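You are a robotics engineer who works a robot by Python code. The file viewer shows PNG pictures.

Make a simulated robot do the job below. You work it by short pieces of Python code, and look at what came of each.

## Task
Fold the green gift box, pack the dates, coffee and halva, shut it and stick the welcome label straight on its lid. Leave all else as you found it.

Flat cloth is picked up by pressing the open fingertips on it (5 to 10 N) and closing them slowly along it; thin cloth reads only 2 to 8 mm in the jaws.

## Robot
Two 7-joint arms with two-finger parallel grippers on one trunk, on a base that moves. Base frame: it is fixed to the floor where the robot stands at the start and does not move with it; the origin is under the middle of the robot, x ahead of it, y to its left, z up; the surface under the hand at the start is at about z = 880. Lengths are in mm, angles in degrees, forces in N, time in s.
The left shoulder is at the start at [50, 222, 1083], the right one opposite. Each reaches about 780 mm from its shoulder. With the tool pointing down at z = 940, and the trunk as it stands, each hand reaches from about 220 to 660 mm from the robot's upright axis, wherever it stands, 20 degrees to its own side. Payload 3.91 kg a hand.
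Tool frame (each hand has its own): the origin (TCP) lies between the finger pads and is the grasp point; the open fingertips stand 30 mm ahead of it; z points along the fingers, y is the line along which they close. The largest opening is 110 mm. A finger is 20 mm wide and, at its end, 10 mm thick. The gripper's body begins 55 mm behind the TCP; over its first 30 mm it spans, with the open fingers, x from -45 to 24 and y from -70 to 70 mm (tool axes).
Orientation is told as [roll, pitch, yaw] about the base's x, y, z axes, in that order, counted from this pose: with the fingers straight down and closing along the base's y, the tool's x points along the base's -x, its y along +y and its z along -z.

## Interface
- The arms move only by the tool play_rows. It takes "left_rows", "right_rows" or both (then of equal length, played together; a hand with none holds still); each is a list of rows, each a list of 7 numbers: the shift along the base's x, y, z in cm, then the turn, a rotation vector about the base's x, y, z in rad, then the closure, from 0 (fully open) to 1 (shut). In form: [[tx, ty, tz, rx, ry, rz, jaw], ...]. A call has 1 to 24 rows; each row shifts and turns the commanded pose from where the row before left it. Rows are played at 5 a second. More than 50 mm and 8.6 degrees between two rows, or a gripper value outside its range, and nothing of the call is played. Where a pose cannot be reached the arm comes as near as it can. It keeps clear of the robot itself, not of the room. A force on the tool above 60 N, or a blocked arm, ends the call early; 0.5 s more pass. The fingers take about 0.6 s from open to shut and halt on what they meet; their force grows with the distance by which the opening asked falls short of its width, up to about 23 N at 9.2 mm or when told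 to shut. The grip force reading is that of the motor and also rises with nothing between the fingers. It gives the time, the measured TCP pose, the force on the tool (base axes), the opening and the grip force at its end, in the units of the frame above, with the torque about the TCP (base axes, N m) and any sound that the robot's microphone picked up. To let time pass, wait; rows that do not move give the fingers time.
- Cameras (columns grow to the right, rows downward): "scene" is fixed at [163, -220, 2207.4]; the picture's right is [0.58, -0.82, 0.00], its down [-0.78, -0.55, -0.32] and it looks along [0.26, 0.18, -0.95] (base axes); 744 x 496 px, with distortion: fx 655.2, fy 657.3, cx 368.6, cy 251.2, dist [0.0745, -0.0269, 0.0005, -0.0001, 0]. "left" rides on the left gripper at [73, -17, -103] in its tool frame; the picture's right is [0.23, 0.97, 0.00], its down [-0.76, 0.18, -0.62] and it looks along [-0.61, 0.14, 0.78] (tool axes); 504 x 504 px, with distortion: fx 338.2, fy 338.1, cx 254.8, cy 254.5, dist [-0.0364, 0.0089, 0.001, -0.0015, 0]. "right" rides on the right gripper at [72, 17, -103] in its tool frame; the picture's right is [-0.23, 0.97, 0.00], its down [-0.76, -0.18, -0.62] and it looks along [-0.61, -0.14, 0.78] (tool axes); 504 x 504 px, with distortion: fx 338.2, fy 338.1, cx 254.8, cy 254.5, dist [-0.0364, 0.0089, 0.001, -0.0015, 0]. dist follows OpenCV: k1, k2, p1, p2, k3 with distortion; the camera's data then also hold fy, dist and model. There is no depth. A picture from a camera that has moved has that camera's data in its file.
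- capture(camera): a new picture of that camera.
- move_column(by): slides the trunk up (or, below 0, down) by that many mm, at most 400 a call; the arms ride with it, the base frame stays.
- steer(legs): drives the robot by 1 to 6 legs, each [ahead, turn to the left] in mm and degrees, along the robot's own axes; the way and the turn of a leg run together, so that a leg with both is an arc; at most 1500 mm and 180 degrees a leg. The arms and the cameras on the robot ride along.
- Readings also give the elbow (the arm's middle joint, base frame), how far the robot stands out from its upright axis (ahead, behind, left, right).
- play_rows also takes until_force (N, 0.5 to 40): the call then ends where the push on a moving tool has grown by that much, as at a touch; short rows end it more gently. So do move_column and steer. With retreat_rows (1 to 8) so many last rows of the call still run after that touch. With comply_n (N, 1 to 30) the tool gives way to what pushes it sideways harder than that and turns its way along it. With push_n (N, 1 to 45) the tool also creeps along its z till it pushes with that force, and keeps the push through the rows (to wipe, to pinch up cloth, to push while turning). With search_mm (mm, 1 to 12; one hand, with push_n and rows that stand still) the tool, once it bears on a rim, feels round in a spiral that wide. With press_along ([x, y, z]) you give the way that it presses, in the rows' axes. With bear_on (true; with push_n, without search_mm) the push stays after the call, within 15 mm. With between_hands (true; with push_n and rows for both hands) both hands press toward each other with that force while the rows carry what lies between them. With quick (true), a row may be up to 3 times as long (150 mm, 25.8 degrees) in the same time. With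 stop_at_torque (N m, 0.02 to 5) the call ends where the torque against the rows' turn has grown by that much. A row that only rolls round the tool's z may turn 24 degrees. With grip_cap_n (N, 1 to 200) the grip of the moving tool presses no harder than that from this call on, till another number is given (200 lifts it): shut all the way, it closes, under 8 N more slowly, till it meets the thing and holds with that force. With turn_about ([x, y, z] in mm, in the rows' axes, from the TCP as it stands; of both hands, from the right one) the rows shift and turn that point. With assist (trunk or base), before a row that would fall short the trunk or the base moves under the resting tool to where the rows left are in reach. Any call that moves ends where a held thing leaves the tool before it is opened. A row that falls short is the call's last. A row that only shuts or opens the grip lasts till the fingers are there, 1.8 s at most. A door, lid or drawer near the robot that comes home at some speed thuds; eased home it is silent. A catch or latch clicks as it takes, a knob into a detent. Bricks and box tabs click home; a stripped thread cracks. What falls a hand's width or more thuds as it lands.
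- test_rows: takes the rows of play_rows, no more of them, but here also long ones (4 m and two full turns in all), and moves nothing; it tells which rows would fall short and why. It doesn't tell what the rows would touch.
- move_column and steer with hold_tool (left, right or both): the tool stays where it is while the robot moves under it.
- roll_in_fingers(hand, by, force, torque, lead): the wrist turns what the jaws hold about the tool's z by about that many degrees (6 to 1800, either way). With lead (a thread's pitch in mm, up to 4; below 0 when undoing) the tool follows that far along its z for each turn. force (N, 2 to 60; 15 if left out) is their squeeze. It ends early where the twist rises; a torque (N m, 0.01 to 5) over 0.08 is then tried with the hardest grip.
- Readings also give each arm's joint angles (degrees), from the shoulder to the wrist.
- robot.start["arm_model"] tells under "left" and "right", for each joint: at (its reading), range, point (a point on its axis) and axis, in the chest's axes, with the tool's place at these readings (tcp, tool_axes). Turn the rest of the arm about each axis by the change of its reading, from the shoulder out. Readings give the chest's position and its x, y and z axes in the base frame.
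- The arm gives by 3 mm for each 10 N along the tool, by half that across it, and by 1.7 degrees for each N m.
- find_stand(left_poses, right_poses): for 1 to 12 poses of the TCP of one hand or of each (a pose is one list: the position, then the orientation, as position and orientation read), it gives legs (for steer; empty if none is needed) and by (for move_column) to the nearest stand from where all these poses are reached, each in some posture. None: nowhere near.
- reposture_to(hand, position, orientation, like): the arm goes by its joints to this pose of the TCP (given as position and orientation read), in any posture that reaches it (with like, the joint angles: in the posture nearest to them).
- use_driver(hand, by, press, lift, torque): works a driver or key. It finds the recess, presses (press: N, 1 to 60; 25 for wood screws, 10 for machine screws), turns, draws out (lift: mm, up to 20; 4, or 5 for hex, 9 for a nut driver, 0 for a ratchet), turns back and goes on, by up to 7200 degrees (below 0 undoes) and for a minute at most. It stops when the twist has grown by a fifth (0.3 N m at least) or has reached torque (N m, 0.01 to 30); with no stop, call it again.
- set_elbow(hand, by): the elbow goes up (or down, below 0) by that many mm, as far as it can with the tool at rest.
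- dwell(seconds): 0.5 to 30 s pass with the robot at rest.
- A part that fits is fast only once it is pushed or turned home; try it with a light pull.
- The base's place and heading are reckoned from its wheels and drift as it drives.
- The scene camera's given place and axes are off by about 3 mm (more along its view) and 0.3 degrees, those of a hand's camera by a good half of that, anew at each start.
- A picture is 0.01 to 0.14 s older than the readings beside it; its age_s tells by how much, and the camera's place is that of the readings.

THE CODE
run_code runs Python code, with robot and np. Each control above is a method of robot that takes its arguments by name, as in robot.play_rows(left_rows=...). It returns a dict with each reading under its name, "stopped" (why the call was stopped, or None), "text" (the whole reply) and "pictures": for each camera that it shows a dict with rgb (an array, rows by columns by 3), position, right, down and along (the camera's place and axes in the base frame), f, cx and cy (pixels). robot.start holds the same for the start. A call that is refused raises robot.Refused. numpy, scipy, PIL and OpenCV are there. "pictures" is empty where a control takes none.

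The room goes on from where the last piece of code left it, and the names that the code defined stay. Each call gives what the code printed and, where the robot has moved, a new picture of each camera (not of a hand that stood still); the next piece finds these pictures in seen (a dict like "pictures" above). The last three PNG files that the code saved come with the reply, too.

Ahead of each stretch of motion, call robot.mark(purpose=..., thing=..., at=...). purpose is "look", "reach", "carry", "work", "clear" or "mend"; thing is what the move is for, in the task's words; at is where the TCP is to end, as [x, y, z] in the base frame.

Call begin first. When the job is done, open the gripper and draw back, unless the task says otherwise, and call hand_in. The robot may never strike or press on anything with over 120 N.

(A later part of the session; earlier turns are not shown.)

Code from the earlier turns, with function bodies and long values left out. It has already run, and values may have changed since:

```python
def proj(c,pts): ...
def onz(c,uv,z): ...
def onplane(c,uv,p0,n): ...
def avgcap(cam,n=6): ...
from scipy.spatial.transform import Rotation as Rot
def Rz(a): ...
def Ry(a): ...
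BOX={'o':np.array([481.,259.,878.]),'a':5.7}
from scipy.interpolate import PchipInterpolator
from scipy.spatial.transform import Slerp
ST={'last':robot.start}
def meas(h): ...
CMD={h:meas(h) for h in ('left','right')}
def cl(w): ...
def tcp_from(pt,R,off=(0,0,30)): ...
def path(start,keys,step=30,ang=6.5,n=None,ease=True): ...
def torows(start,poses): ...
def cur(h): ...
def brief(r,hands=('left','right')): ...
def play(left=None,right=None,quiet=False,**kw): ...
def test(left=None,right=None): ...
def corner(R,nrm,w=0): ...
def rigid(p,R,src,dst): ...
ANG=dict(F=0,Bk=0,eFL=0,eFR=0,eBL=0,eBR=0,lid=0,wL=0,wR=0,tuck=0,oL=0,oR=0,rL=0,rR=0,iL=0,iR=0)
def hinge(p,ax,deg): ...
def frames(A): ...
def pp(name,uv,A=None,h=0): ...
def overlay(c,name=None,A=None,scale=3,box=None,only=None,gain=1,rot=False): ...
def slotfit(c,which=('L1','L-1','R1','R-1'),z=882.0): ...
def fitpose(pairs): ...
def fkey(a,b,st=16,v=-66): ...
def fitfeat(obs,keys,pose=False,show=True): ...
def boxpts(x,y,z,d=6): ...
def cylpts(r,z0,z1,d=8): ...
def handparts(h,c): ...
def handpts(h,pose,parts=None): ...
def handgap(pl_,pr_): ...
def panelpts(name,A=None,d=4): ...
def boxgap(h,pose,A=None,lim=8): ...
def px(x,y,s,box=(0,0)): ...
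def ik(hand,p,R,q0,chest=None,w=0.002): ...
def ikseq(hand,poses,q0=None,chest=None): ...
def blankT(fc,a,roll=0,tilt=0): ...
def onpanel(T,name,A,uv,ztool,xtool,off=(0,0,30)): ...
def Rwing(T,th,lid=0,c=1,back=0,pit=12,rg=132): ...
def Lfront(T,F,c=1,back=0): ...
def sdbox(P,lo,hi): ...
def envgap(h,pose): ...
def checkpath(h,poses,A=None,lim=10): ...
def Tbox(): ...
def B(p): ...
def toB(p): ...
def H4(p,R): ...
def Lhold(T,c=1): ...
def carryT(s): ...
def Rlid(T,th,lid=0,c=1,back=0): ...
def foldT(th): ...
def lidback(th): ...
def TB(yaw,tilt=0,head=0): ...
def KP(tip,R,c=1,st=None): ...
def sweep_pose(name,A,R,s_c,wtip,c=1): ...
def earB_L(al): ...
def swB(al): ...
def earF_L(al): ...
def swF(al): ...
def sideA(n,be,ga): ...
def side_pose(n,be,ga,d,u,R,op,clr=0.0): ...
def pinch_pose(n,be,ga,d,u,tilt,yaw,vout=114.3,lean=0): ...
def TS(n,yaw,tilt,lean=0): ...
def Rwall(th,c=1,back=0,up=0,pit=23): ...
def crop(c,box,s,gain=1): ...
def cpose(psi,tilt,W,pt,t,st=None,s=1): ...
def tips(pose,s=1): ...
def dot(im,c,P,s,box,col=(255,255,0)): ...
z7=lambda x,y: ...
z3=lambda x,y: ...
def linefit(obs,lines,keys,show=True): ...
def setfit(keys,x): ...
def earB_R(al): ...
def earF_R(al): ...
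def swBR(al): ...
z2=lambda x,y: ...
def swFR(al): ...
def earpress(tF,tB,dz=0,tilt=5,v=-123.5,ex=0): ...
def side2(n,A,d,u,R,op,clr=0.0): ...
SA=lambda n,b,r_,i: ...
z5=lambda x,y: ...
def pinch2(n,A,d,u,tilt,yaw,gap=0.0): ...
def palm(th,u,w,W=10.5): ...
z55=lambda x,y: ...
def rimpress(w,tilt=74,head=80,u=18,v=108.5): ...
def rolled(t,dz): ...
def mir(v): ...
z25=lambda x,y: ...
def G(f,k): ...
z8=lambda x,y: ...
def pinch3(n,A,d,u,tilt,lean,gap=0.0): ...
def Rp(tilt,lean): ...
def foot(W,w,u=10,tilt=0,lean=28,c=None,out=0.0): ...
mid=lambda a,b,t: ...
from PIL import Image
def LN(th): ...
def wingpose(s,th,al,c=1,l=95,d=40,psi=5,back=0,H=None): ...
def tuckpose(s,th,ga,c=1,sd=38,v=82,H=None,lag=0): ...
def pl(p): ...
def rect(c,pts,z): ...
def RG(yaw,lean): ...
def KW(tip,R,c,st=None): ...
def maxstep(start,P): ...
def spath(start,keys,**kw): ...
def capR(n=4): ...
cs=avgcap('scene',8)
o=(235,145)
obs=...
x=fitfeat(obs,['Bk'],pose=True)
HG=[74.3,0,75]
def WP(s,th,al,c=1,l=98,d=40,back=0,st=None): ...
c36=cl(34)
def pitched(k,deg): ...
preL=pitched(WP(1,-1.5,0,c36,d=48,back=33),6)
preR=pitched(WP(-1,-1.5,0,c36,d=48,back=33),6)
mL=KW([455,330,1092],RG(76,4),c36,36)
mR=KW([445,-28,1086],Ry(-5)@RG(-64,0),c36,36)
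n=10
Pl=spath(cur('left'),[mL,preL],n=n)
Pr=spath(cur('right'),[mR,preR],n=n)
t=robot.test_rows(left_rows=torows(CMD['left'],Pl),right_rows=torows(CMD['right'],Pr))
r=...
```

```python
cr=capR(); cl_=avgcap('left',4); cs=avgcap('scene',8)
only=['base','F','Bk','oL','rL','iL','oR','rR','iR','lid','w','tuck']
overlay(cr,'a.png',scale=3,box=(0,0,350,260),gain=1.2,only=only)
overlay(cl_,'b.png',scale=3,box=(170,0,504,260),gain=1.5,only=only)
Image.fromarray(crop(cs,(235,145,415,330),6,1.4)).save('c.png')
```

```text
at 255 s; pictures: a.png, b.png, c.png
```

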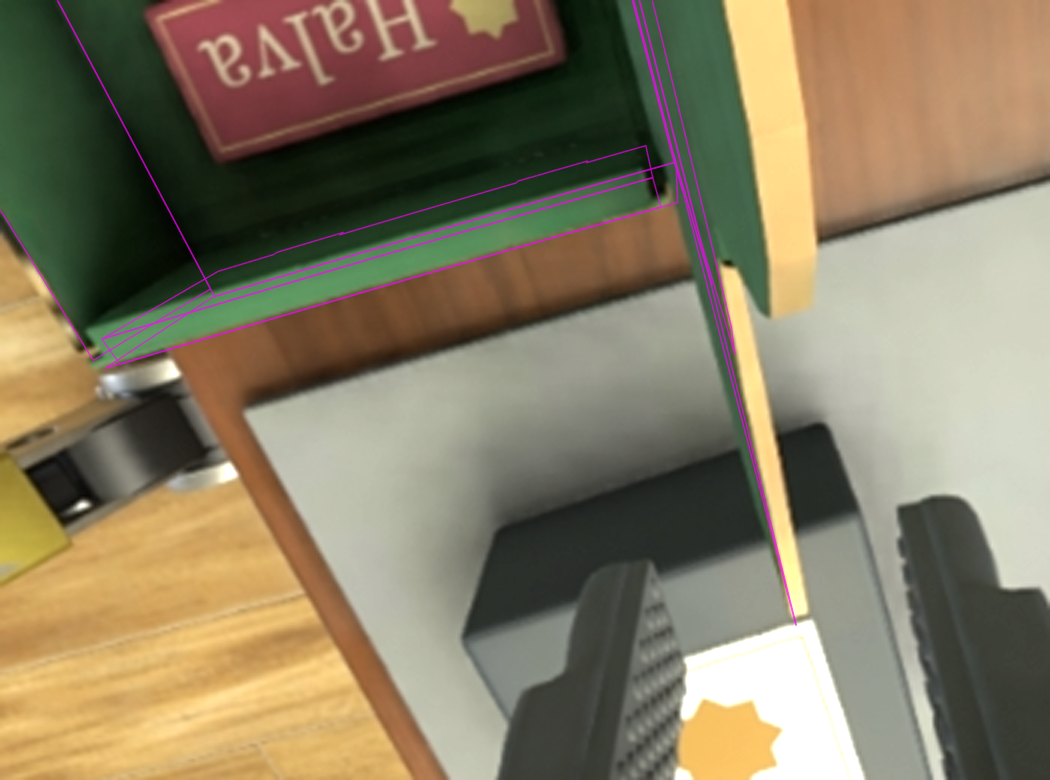

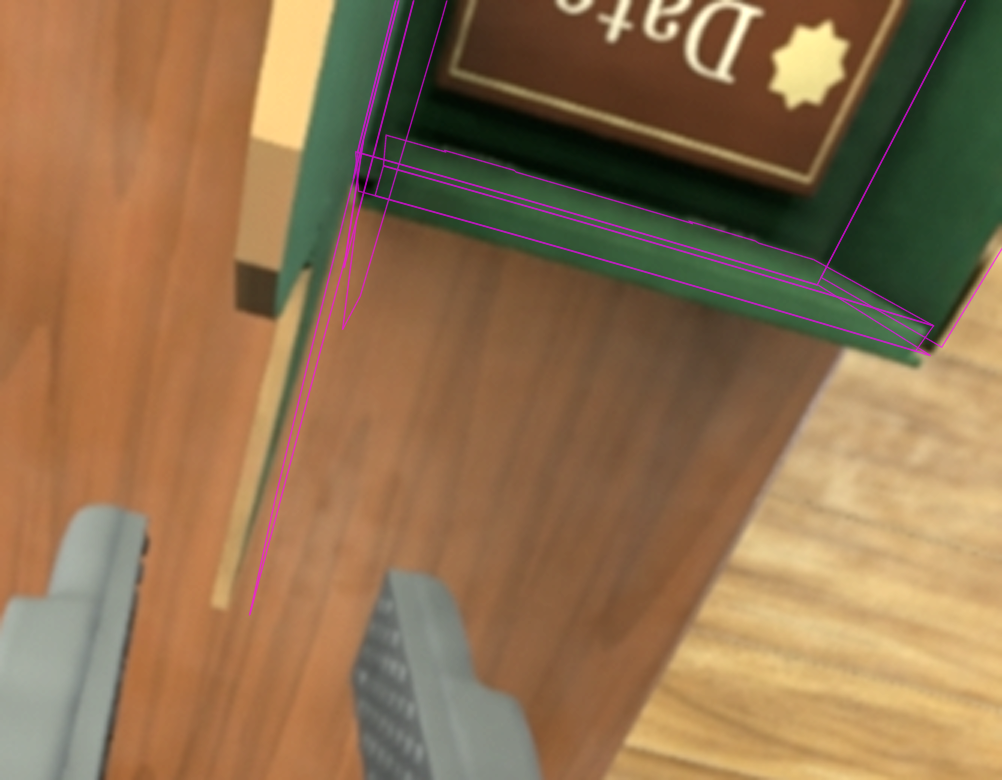

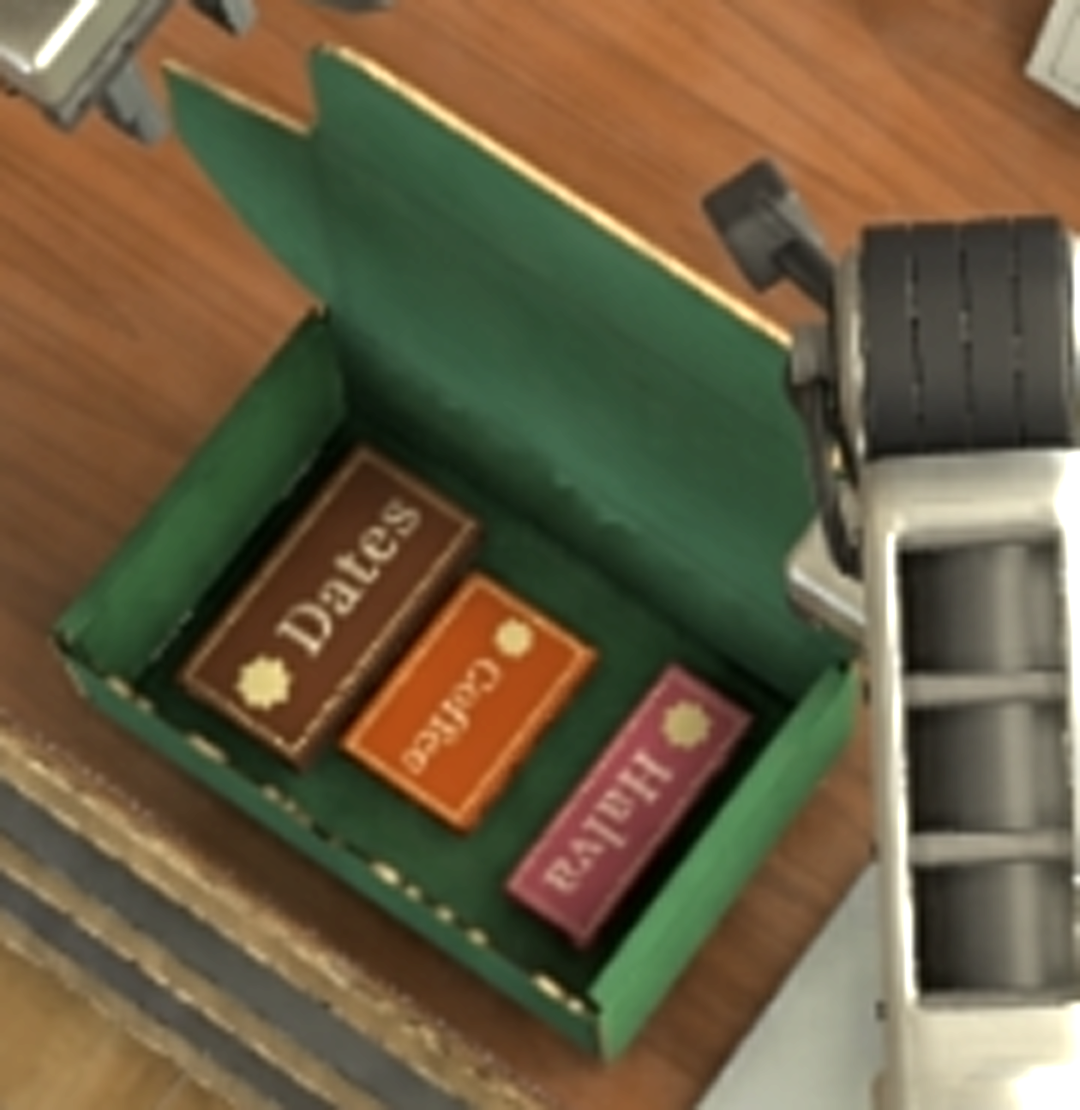

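```python
p,R=meas('left')
Q=onplane(cl_,np.array([px(146,519,3,(170,0)),px(390,572,3,(170,0))]),p+R[:,0]*10,R[:,0]); print('L fingers',((Q-p)@R).round(1).tolist())
byL=float(((Q-p)@R)[:,1].mean())
p,R=meas('right')
Q=onplane(cr,np.array([px(898,508,3),px(652,561,3)]),p+R[:,0]*10,R[:,0]); print('R fingers',((Q-p)@R).round(1).tolist())
def capL(n=4):
    c=dict(avgcap('left',n)); c['position']=np.array(c['position'])-byL*meas('left')[1][:,1]; return c
cl_=capL()
oL=(170,0)
print('R wing tip',toB(onz(cr,np.array([px(798,617,3)]),880+75+109.5)).round(1),'root',toB(onz(cr,np.array([px(728,266,3)]),880+75+131.5)).round(1))
print('L wing tip',toB(onz(cl_,np.array([px(220,606,3,oL)]),880+75+109.5)).round(1))
print('R rim',toB(onz(cr,np.array([px(88,328,3),px(645,172,3),px(105,368,3),px(668,205,3)]),955)).round(1).tolist())
print('L rim',toB(onz(cl_,np.array([px(376,178,3,oL),px(925,327,3,oL),px(360,205,3,oL),px(918,367,3,oL)]),955)).round(1).tolist())
for c,nm,q in ((cr,'R',[px(790,316,3),px(778,135,3)]),(cl_,'L',[px(256,312,3,oL),px(262,264,3,oL),px(277,145,3,oL)])):
    print(nm,[toB(onz(c,np.array([a]),z))[0].round(1).tolist() for a in q for z in (1140,1155,1160)])
print(proj(cl_,B(pp('tuck',[(331,97.5),(345,92),(351,78)]))), [px(256,312,3,oL),px(262,264,3,oL),px(277,145,3,oL)])
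```

```text
L fingers [[10.0, -20.6, 29.2], [10.0, 14.8, 29.1]]
R fingers [[10.0, 16.9, 33.1], [10.0, -20.0, 33.1]]
R wing tip [[  78.4 -164.   184.5]] root [[  80.9 -102.4  206.5]]
L wing tip [[ 80.  165.1 184.5]]
R rim [[-70.6, -103.5, 75.0], [67.2, -105.0, 75.0], [-72.3, -112.7, 75.0], [70.3, -112.8, 75.0]]
L rim [[66.3, 109.2, 75.0], [-70.2, 107.2, 75.0], [68.3, 115.4, 75.0], [-74.1, 115.9, 75.0]]
R [[84.7, -96.0, 260.0], [84.1, -92.2, 275.0], [83.9, -90.9, 280.0], [86.4, -84.6, 260.0], [85.5, -82.9, 275.0], [85.1, -82.4, 280.0]]
L [[83.6, 97.9, 260.0], [83.3, 94.2, 275.0], [83.2, 92.9, 280.0], [83.9, 94.7, 260.0], [83.6, 91.5, 275.0], [83.5, 90.5, 280.0], [84.6, 87.2, 260.0], [84.1, 85.5, 275.0], [84.0, 84.9, 280.0]]
[[270.8 106.1]
 [273.6  94.2]
 [296.9  -1.2]] [(255.0, 103.66666666666667), (257.0, 87.66666666666667), (262.0, 48.0)]
at 255 s; pictures: none, as the robot has not moved
```

```python
BOX['o'][1]+=1.1; HG=[74.6,0,75]; ANG['lid']=-0.8
c20=cl(24)
gL=WP(1,-1.5,0,c20,st=14); gR=WP(-1,-1.5,0,c20,st=14)
Pl=spath(cur('left'),[gL],n=5); Pr=spath(cur('right'),[gR],n=5)
checkpath('left',Pl,lim=8); checkpath('right',Pr,lim=8)
Pl+=[WP(1,-1.5,0,1)]*2; Pr+=[WP(-1,-1.5,0,1)]*2
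t=robot.test_rows(left_rows=torows(CMD['left'],Pl),right_rows=torows(CMD['right'],Pr)); print(t['text'])
if 'every row is in reach' in t['text']:
    robot.mark(purpose='reach',thing='wings of the gift box lid',at=[float(x) for x in gR[0]])
    r=play(Pl,Pr,grip_cap_n=200)
```

```text
left 5 {'stand': 321, 'table': 172, 'tray': 317, 'card': 318}
right 5 {'stand': 102, 'table': 172, 'tray': 152, 'card': 280}
every row is in reach
t 256.9 stopped: None
  left tcp [ 510.4  259.5 1082.3] ori [1.6, -0.2, 90.2] tipB [ 76.2 142.7 172.3] F [-0.2, -0.6, -0.9] T [0.03, 0.03, -0.02] w 1.9 g 22.4 err [-0.9  0.1 -0.7]
     q [117.4, 27.2, -107.1, 49.6, -68.5, 104.3, -68.7] elb [249.4, 340.6, 1202.5]
  right tcp [ 512.   -24.8 1080.8] ori [-1.6, 0.2, -90.3] tipB [  77.5 -141.6  170.8] F [0.0, 0.2, 1.5] T [0.01, 0.07, 0.02] w 2.3 g 23.1 err [ 0.4  0.8 -2.2]
     q [113.4, -8.5, -105.1, 23.6, -62.7, 105.3, -57.3] elb [277.1, -159.5, 1193.9]
  >> left joints allow a turn about the tool's z of: [100.0, -250.0]
  >> right joints allow a turn about the tool's z of: [230.0, -110.0]
  chest [-45.3, 0.1, 1081.3]
at 257 s; pictures: scene, right, left
```

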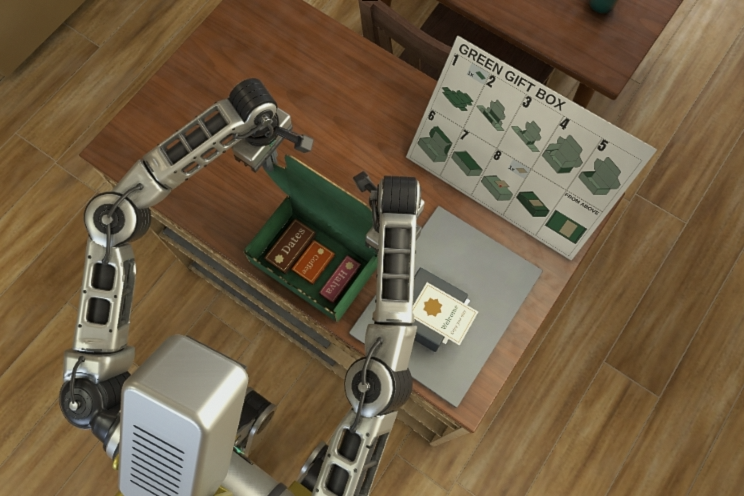

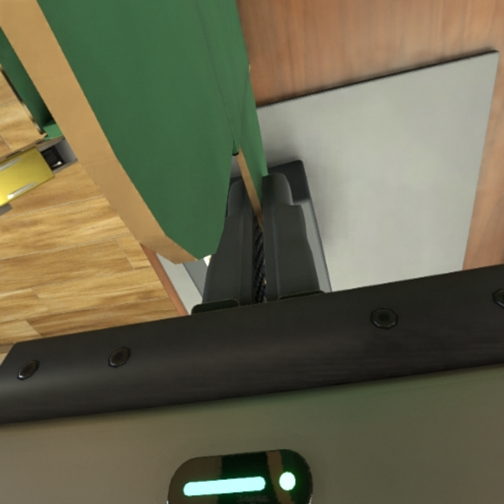

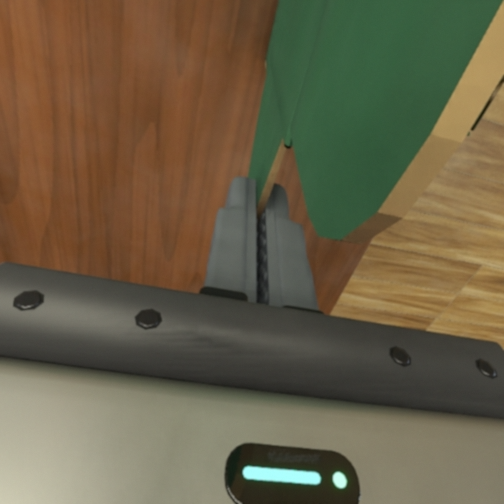

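```python
def seq(keys,n,ease=True):
    K=np.array(keys,float); d=np.r_[0,np.cumsum(np.linalg.norm(np.diff(K,axis=0)*[1.3,1],axis=1))]
    v=np.ones(n)
    if ease: v[0]=0.55; v[-1]=0.4; v[-2]=0.8
    t=np.cumsum(v)/v.sum()*d[-1]
    return PchipInterpolator(d,K)(np.clip(t,0,d[-1]))
S=seq([(-1.5,0),(2,45),(8,88),(16,95),(28,96)],20)
Pl=[WP(1,a,b) for a,b in S]; Pr=[WP(-1,a,b) for a,b in S]
print(maxstep(CMD['left'],Pl),maxstep(CMD['right'],Pr),min(handgap(a,b)[0] for a,b in zip(Pl[::2],Pr[::2])))
for (a,b),q in list(zip(S,Pl))[::2]:
    A=dict(ANG,lid=a+1.8,wL=b,wR=b); print(round(a),round(b),[g for g in boxgap('left',q,A,10)[0] if g[1]!='wL'])
S2=seq([(28,96),(48,95)],5)
t=robot.test_rows(left_rows=torows(CMD['left'],Pl+[WP(1,*S2[1]),WP(1,*S2[-1]),WP(1,48,95,back=30)]),right_rows=torows(CMD['right'],Pr+[WP(-1,*S2[1]),WP(-1,*S2[-1]),WP(-1,48,95,back=30)])); print(t['text'])
```

```text
(np.float64(10.8), np.float64(6.8)) (np.float64(10.8), np.float64(6.8)) 60.0
-1 3 []
-1 16 []
0 28 []
2 41 []
3 53 []
4 67 []
6 79 []
9 89 []
17 95 [('body', 'tuck', 8.9)]
26 96 [('body', 'tuck', 8.5)]
every row is in reach
at 257 s; pictures: scene
```

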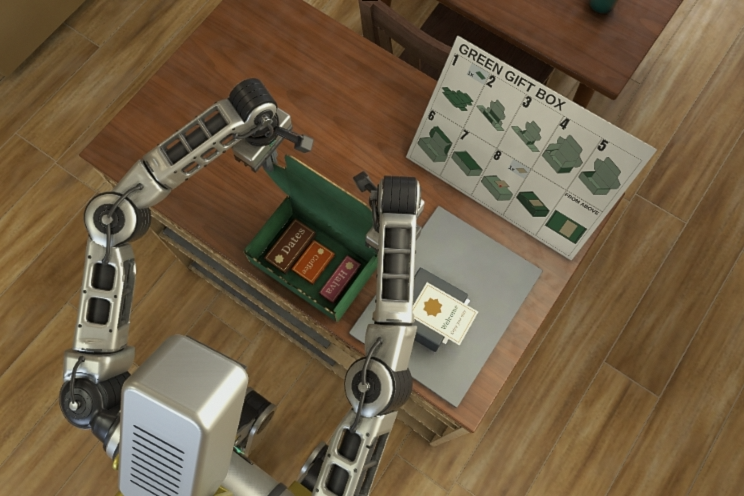

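```python
robot.mark(purpose='work',thing='fold the wings of the gift box lid in',at=[float(x) for x in Pr[-1][0]])
r=play(Pl,Pr)
cr=capR(); cl_=capL(); cs=avgcap('scene',8)
A=dict(ANG,lid=28+1.8,wL=96,wR=96)
overlay(cr,'a.png',A=A,scale=2,box=(0,0,504,340),gain=1.4,only=only)
overlay(cl_,'b.png',A=A,scale=2,box=(0,0,504,340),gain=1.5,only=only)
overlay(cs,'c.png',A=A,scale=6,box=(235,145,415,330),gain=1.4,only=only)
```

```text
t 261.4 stopped: None
  left tcp [ 411.9  213.9 1049.8] ori [3.3, 27.6, -173.2] tipB [ -7.5  97.  143.3] F [0.3, -1.0, 0.1] T [-0.02, 0.0, -0.05] w 1.9 g 22.7 err [-0.9 -1.3  0.5]
     q [137.0, 51.2, -119.0, 115.2, -84.8, 72.4, 66.1] elb [147.0, 442.3, 1220.3]
  right tcp [ 414.3   20.1 1050.2] ori [-3.2, 27.8, 173.2] tipB [ -5.2 -96.8 143.7] F [1.6, 1.2, 1.7] T [-0.04, 0.13, 0.09] w 2.4 g 22.8 err [1.3 1.6 0.9]
     q [139.1, 5.4, -119.7, 95.6, -69.1, 62.3, 85.5] elb [208.9, -233.0, 1301.0]
  >> left joints allow a turn about the tool's z of: [230.0, -110.0]
  >> right joints allow a turn about the tool's z of: [110.0, -260.0]
  chest [-45.0, 0.0, 1080.4]
at 261 s; pictures: scene, right, left, a.png, b.png, c.png
```

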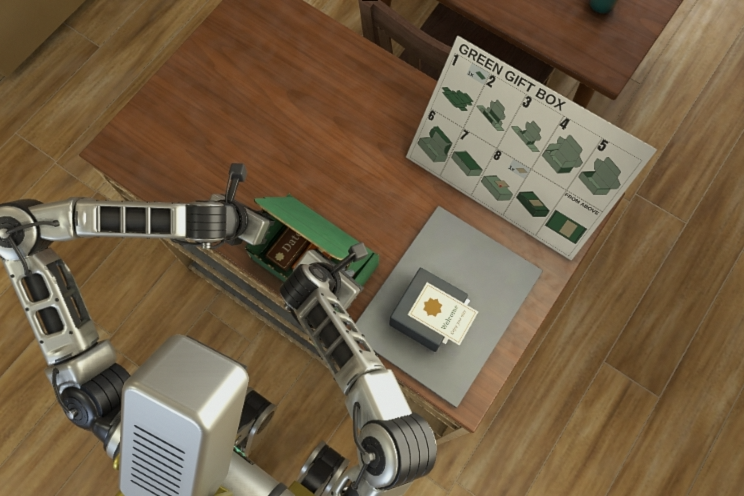

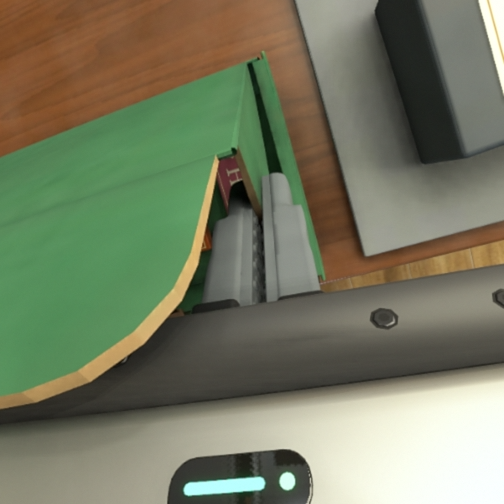

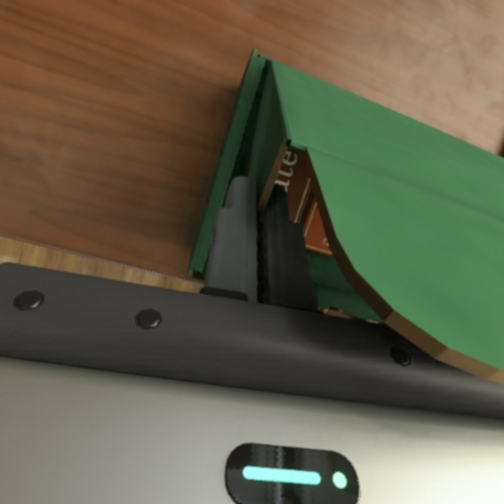

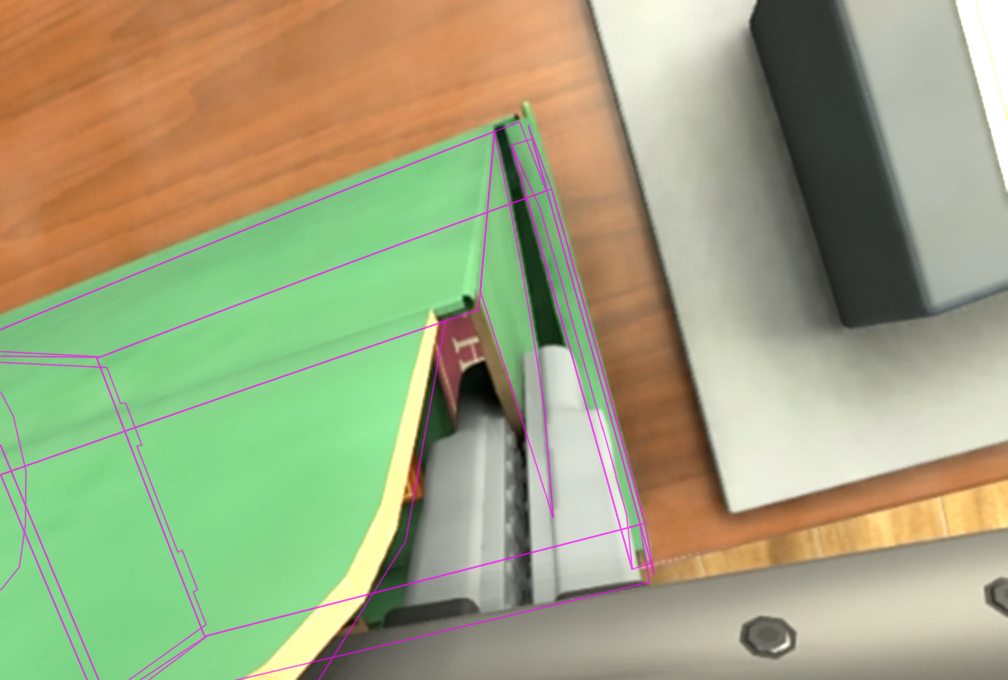

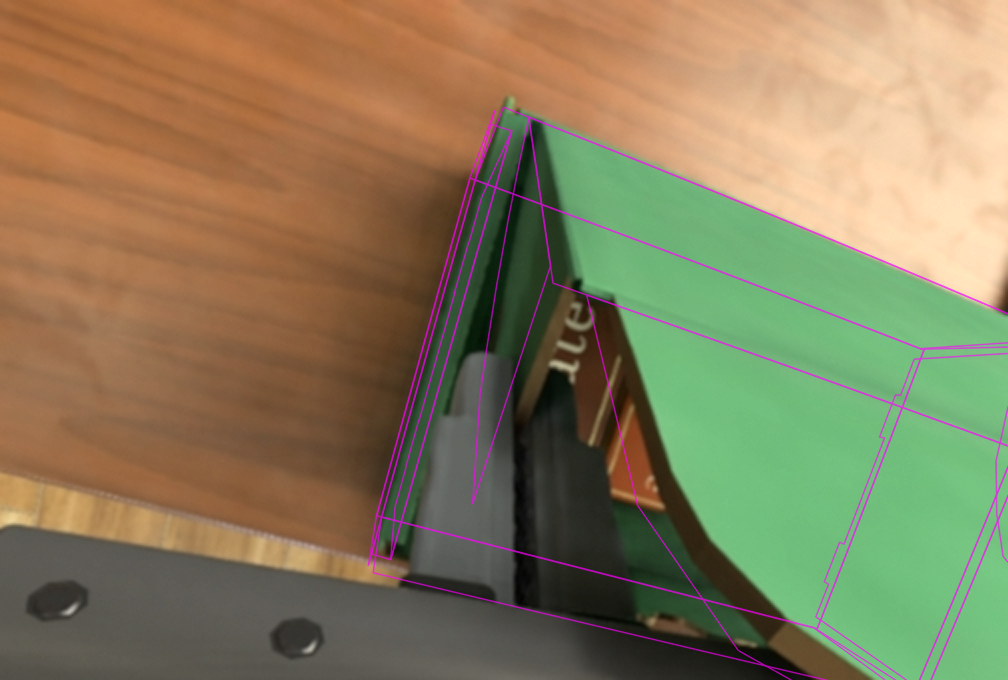

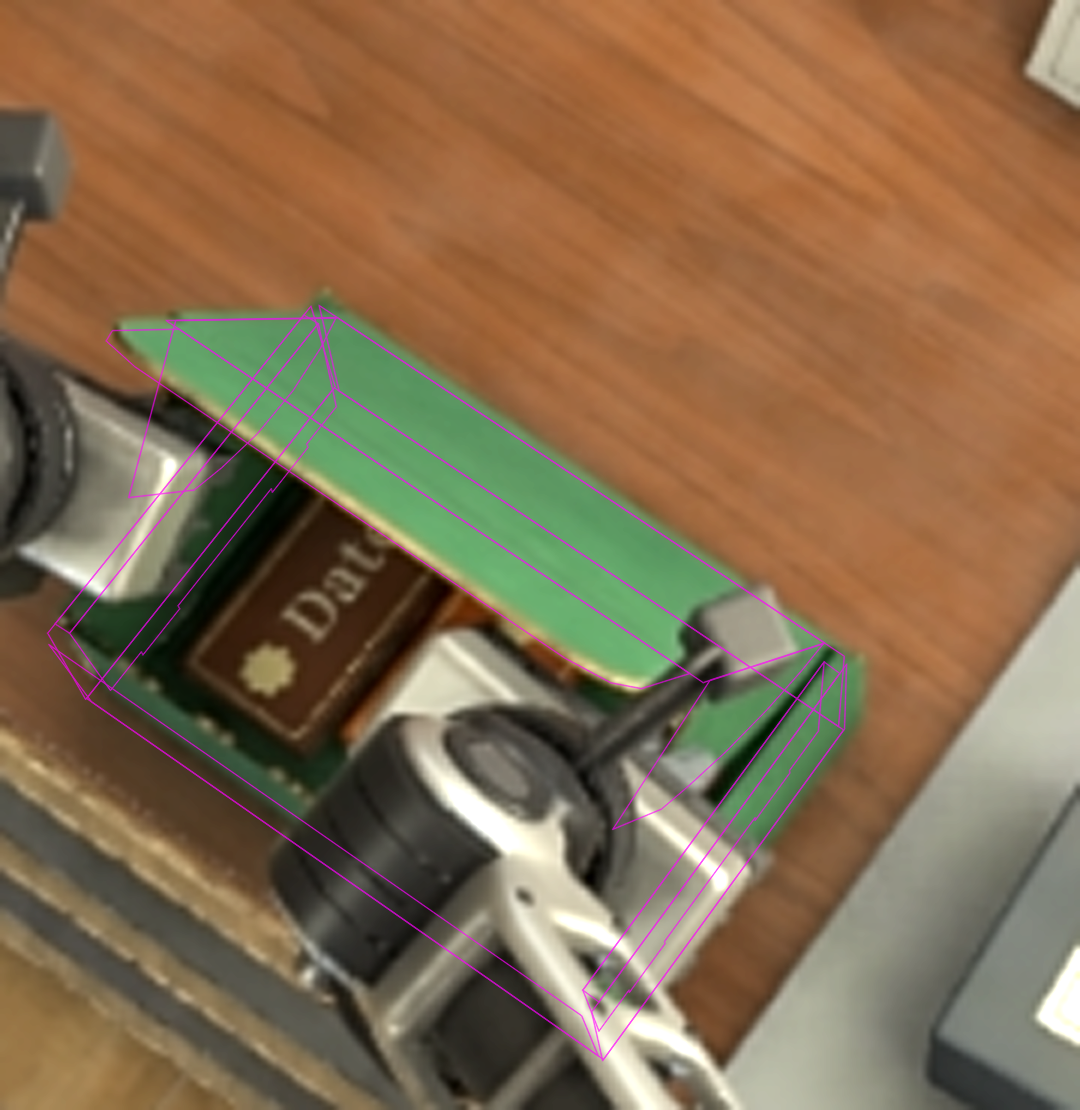

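```python
BOX['o'][0]+=2.5
S2=seq([(28,96),(52,94)],6)
Pl=[WP(1,a,b) for a,b in S2]; Pr=[WP(-1,a,b) for a,b in S2]
t=robot.test_rows(left_rows=torows(CMD['left'],Pl+[WP(1,52,92,back=30)]),right_rows=torows(CMD['right'],Pr+[WP(-1,52,92,back=30)])); print(t['text'])
if 'every row is in reach' in t['text']:
    robot.mark(purpose='work',thing='lower the lid of the gift box with its wings inside',at=[float(x) for x in Pr[-1][0]])
    r=play(Pl,Pr)
    cr=capR(); cl_=capL(); cs=avgcap('scene',8)
    A=dict(ANG,lid=52+1.8,wL=94,wR=94)
    overlay(cr,'a.png',A=A,scale=2,box=(0,0,504,340),gain=1.2,only=only)
    overlay(cl_,'b.png',A=A,scale=2,box=(0,0,504,340),gain=1.3,only=only)
    overlay(cs,'c.png',A=A,scale=6,box=(220,165,400,340),gain=1.3,only=only)
```

```text
left hand would fall short: row 7 (row 7: joint 4 at its end (1 is at the shoulder); short by 8.0 mm and 1.0 degrees; the last pose is in reach with the trunk moved by -50.0 mm; with assist the robot looks for a place from which the rows are in reach)
at 261 s; pictures: scene
```

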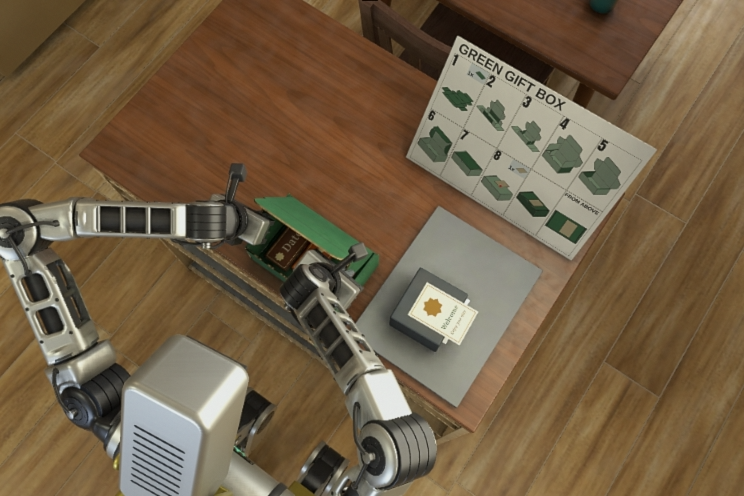

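```python
S2=seq([(28,96),(49,94)],5)
Pl=[WP(1,a,b) for a,b in S2]; Pr=[WP(-1,a,b) for a,b in S2]
t=robot.test_rows(left_rows=torows(CMD['left'],Pl+[WP(1,49,90,back=26)]),right_rows=torows(CMD['right'],Pr+[WP(-1,49,90,back=26)])); print(t['text'])
robot.mark(purpose='work',thing='lower the lid of the gift box with its wings inside',at=[float(x) for x in Pr[-1][0]])
r=play(Pl,Pr)
cr=capR(); cl_=capL(); cs=avgcap('scene',8)
A=dict(ANG,lid=49+1.8,wL=94,wR=94)
overlay(cr,'a.png',A=A,scale=2,box=(0,0,504,340),gain=1.2,only=only)
overlay(cl_,'b.png',A=A,scale=2,box=(0,0,504,340),gain=1.3,only=only)
overlay(cs,'c.png',A=A,scale=6,box=(220,165,400,340),gain=1.3,only=only)
```

```text
every row is in reach
t 262.8 stopped: None
  left tcp [ 386.3  216.1 1008.2] ori [4.6, 49.1, -174.0] tipB [-26.9  99.2 108.6] F [-0.4, -1.7, -0.6] T [0.06, -0.22, -0.13] w 1.9 g 23.4 err [-1.4 -0.4 -0.7]
     q [132.7, 61.5, -123.7, 138.8, -123.7, 67.9, 88.9] elb [125.6, 475.9, 1180.8]
  right tcp [ 389.4   18.5 1008.2] ori [-4.9, 49.0, 174.0] tipB [-24.  -98.2 108.6] F [1.1, 1.7, 3.4] T [-0.19, -0.05, 0.09] w 2.4 g 23.2 err [ 1.5  1.4 -0.7]
     q [145.7, -2.2, -126.4, 116.5, -101.7, 54.2, 124.4] elb [181.1, -194.8, 1320.7]
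  >> left joints allow a turn about the tool's z of: [270.0, -90.0]
  >> right joints allow a turn about the tool's z of: [50.0, -300.0]
  chest [-45.4, 0.3, 1080.9]
at 263 s; pictures: scene, right, left, a.png, b.png, c.png
```

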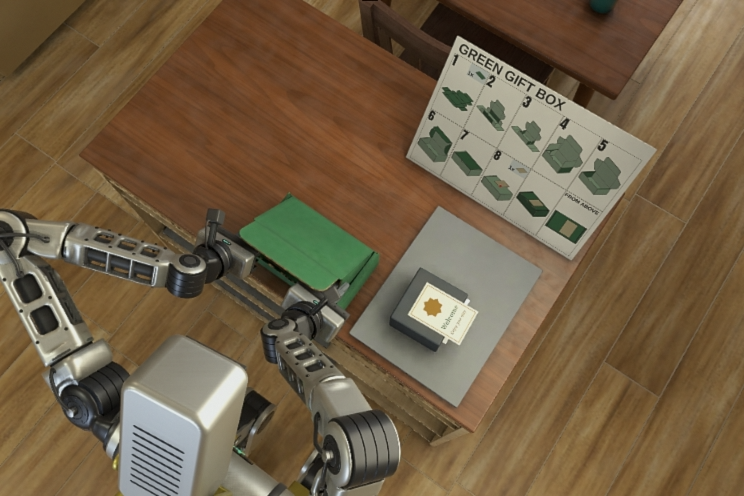

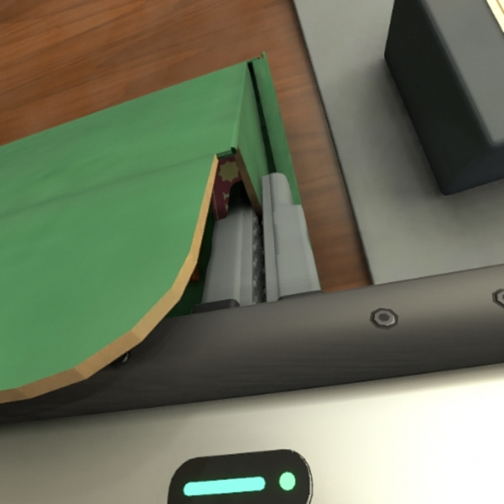

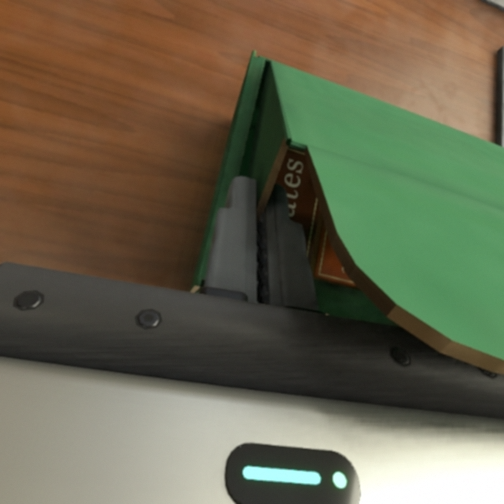

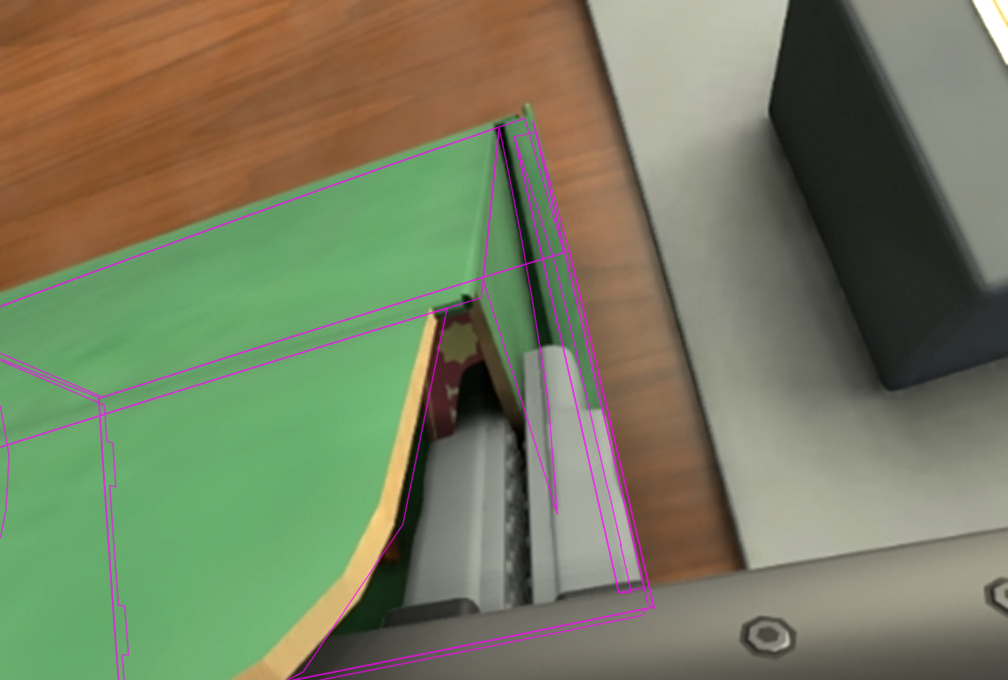

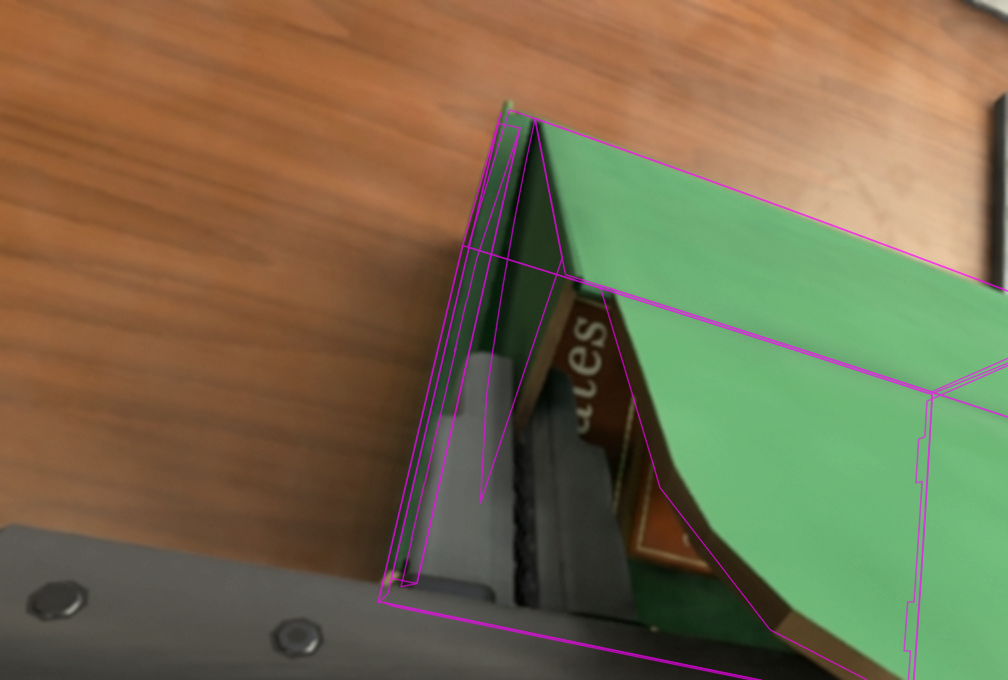

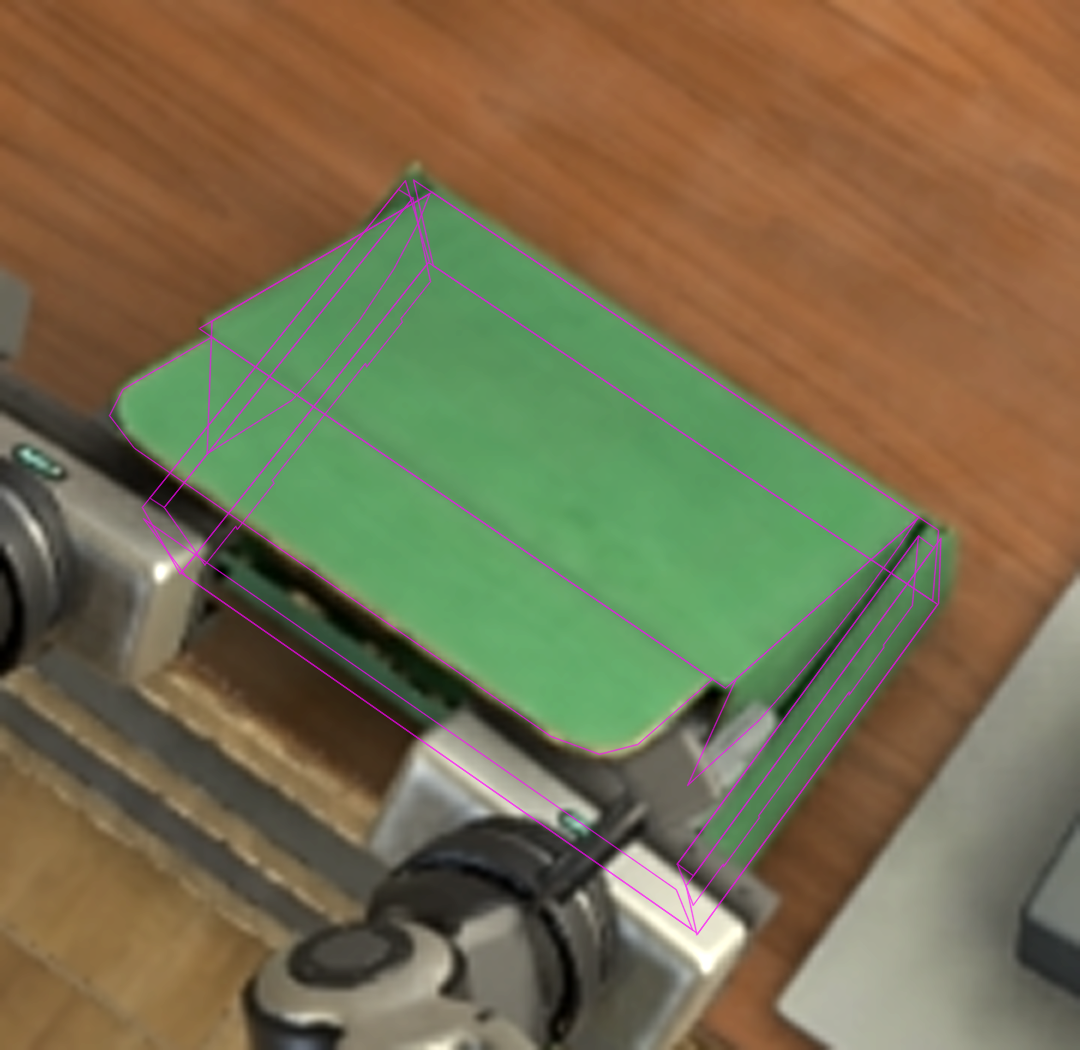

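```python
Image.fromarray(crop(cr,(190,130,290,230),10,1.3)).save('a.png')
Image.fromarray(crop(cl_,(235,120,335,220),10,1.8)).save('b.png')
```

```text
at 263 s; pictures: a.png, b.png
```

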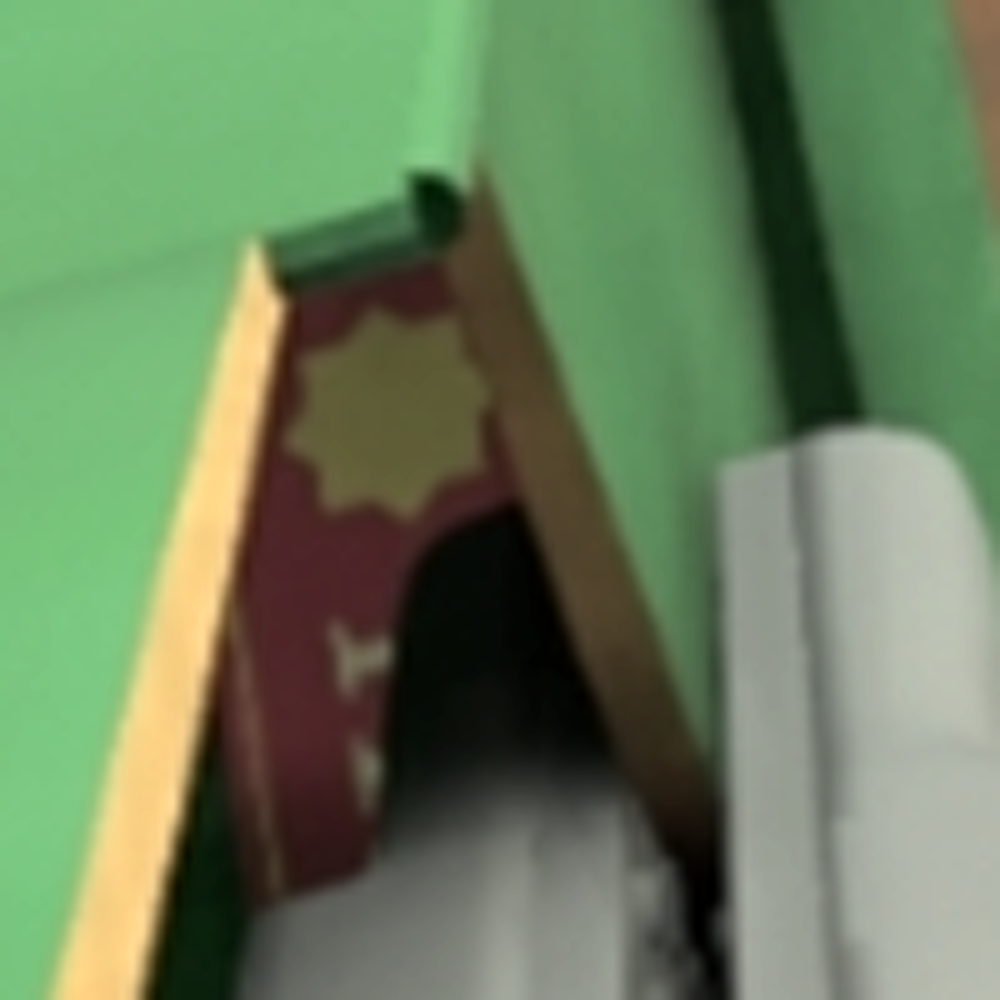

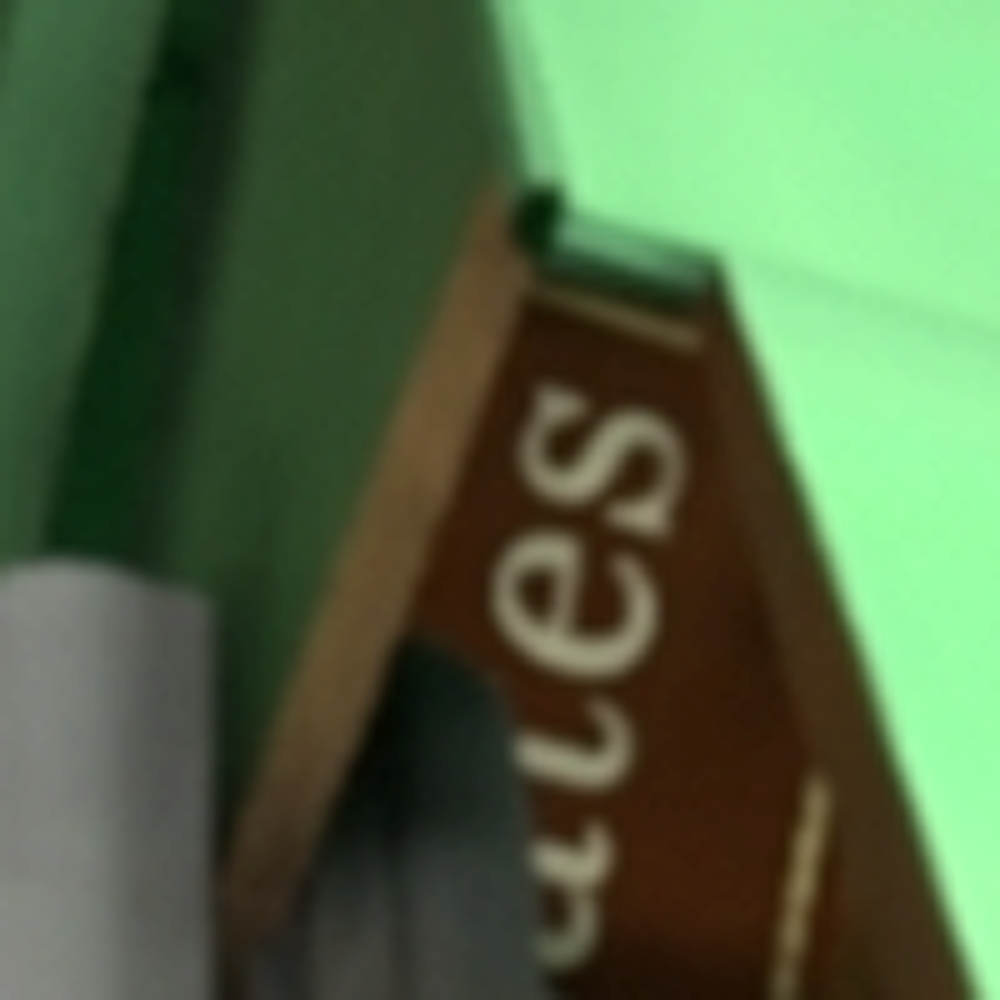

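```python
ANG.update(lid=49+1.8-0.0,wL=90,wR=90); ANG['lid']=50.8
def TP(th,ga,c=1,sd=44,v=79,lag=0,st=None):
    k=tuckpose(1,th,ga,c,sd,v,HG,lag); return k+(st,) if st else k
co=cl(22)
a0=WP(1,49,91,co)
a1=WP(1,49,90,co,back=27,st=12)
tip1=a1[0]+a1[1][:,2]*30
T0=TP(49,0,cl(26),v=112)
def mixR(Ra,Rb,f): return Slerp([0,1],Rot.from_matrix([Ra,Rb]))([f]).as_matrix()[0]
def yawed(R,deg): return Rz(deg)@R
a2=KW(tip1+[-6,32,8],mixR(a1[1],T0[1],0.12),co,22)
a3=KW(tip1+[-6,62,32],mixR(a1[1],T0[1],0.5),cl(24),22)
Pl=[a0,a0]+spath(a0,[a1,a2,a3,T0],ang=7.5)
print(len(Pl),toB(tip1))
Rh=WP(-1,49,91)
for i,q in enumerate(Pl): print(i,toB(q[0]+q[1][:,2]*30).round(0),boxgap('left',q,lim=9)[0],handgap(q,Rh)[0])
test(Pl,[Rh]*len(Pl))
ikseq('left',Pl[::3]+[TP(49,0),TP(49,45),TP(50,92)])
```

```text
22 [-46.  102.5 126.8]
0 [-26. 102. 109.] [] 74.1
1 [-26. 102. 109.] [] 74.1
2 [-32. 102. 114.] [] 74.3
3 [-42. 102. 122.] [] 75.0
4 [-47. 103. 128.] [] 77.2
5 [-50. 122. 132.] [] 101.0
6 [-52. 137. 136.] [] 122.8
7 [-53. 146. 139.] [] 139.3
8 [-53. 153. 143.] [] 155.4
9 [-52. 159. 147.] [] 170.4
10 [-51. 163. 151.] [] 182.9
11 [-51. 165. 155.] [] 185.5
12 [-52. 164. 159.] [] 185.6
13 [-54. 162. 163.] [] 184.4
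14 [-55. 158. 168.] [] 182.9
15 [-57. 154. 172.] [] 180.9
16 [-58. 149. 177.] [] 178.2
17 [-59. 142. 181.] [] 174.5
18 [-61. 134. 186.] [] 169.7
19 [-62. 124. 190.] [] 162.6
20 [-63. 116. 193.] [] 154.5
21 [-63. 112. 195.] [] 150.1
every row is in reach
[ 133.   62. -124.  138. -123.   68.   85.] err 0.0 elb [ 125.  477. 1179.] wr [ 244.  218. 1133.]
[ 137.   64. -123.  141. -119.   70.   84.] err 0.0 elb [ 114.  482. 1180.] wr [ 228.  219. 1146.]
[ 140.   79. -119.  133.  -96.   66.   63.] err 0.0 elb [  61.  511. 1133.] wr [ 244.  293. 1181.]
[ 139.   83. -118.  118.  -70.   67.   47.] err 0.0 elb [  48.  516. 1116.] wr [ 283.  371. 1198.]
[ 134.   81. -118.  104.  -47.   71.   38.] err 0.0 elb [  56.  514. 1117.] wr [ 322.  429. 1190.]
[ 127.   79. -118.   95.  -26.   74.   35.] err 0.0 elb [  69.  511. 1118.] wr [ 350.  461. 1160.]
[ 119.   77. -119.   91.   -6.   76.   34.] err 0.0 elb [  83.  509. 1114.] wr [ 368.  465. 1113.]
[ 114.   76. -120.   93.    7.   74.   34.] err 0.0 elb [  92.  506. 1108.] wr [ 373.  449. 1075.]
[ 113.   74. -119.   98.    8.   68.   33.] err 0.0 elb [ 100.  503. 1111.] wr [ 373.  416. 1075.]
[ 105.   76. -115.  100.    6.   68.  -16.] err 0.0 elb [  93.  507. 1096.] wr [ 362.  416. 1043.]
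[  94.   73. -109.   95.    6.   69.  -68.] err 0.0 elb [ 111.  501. 1083.] wr [ 377.  416. 1009.]
at 263 s; pictures: scene
```

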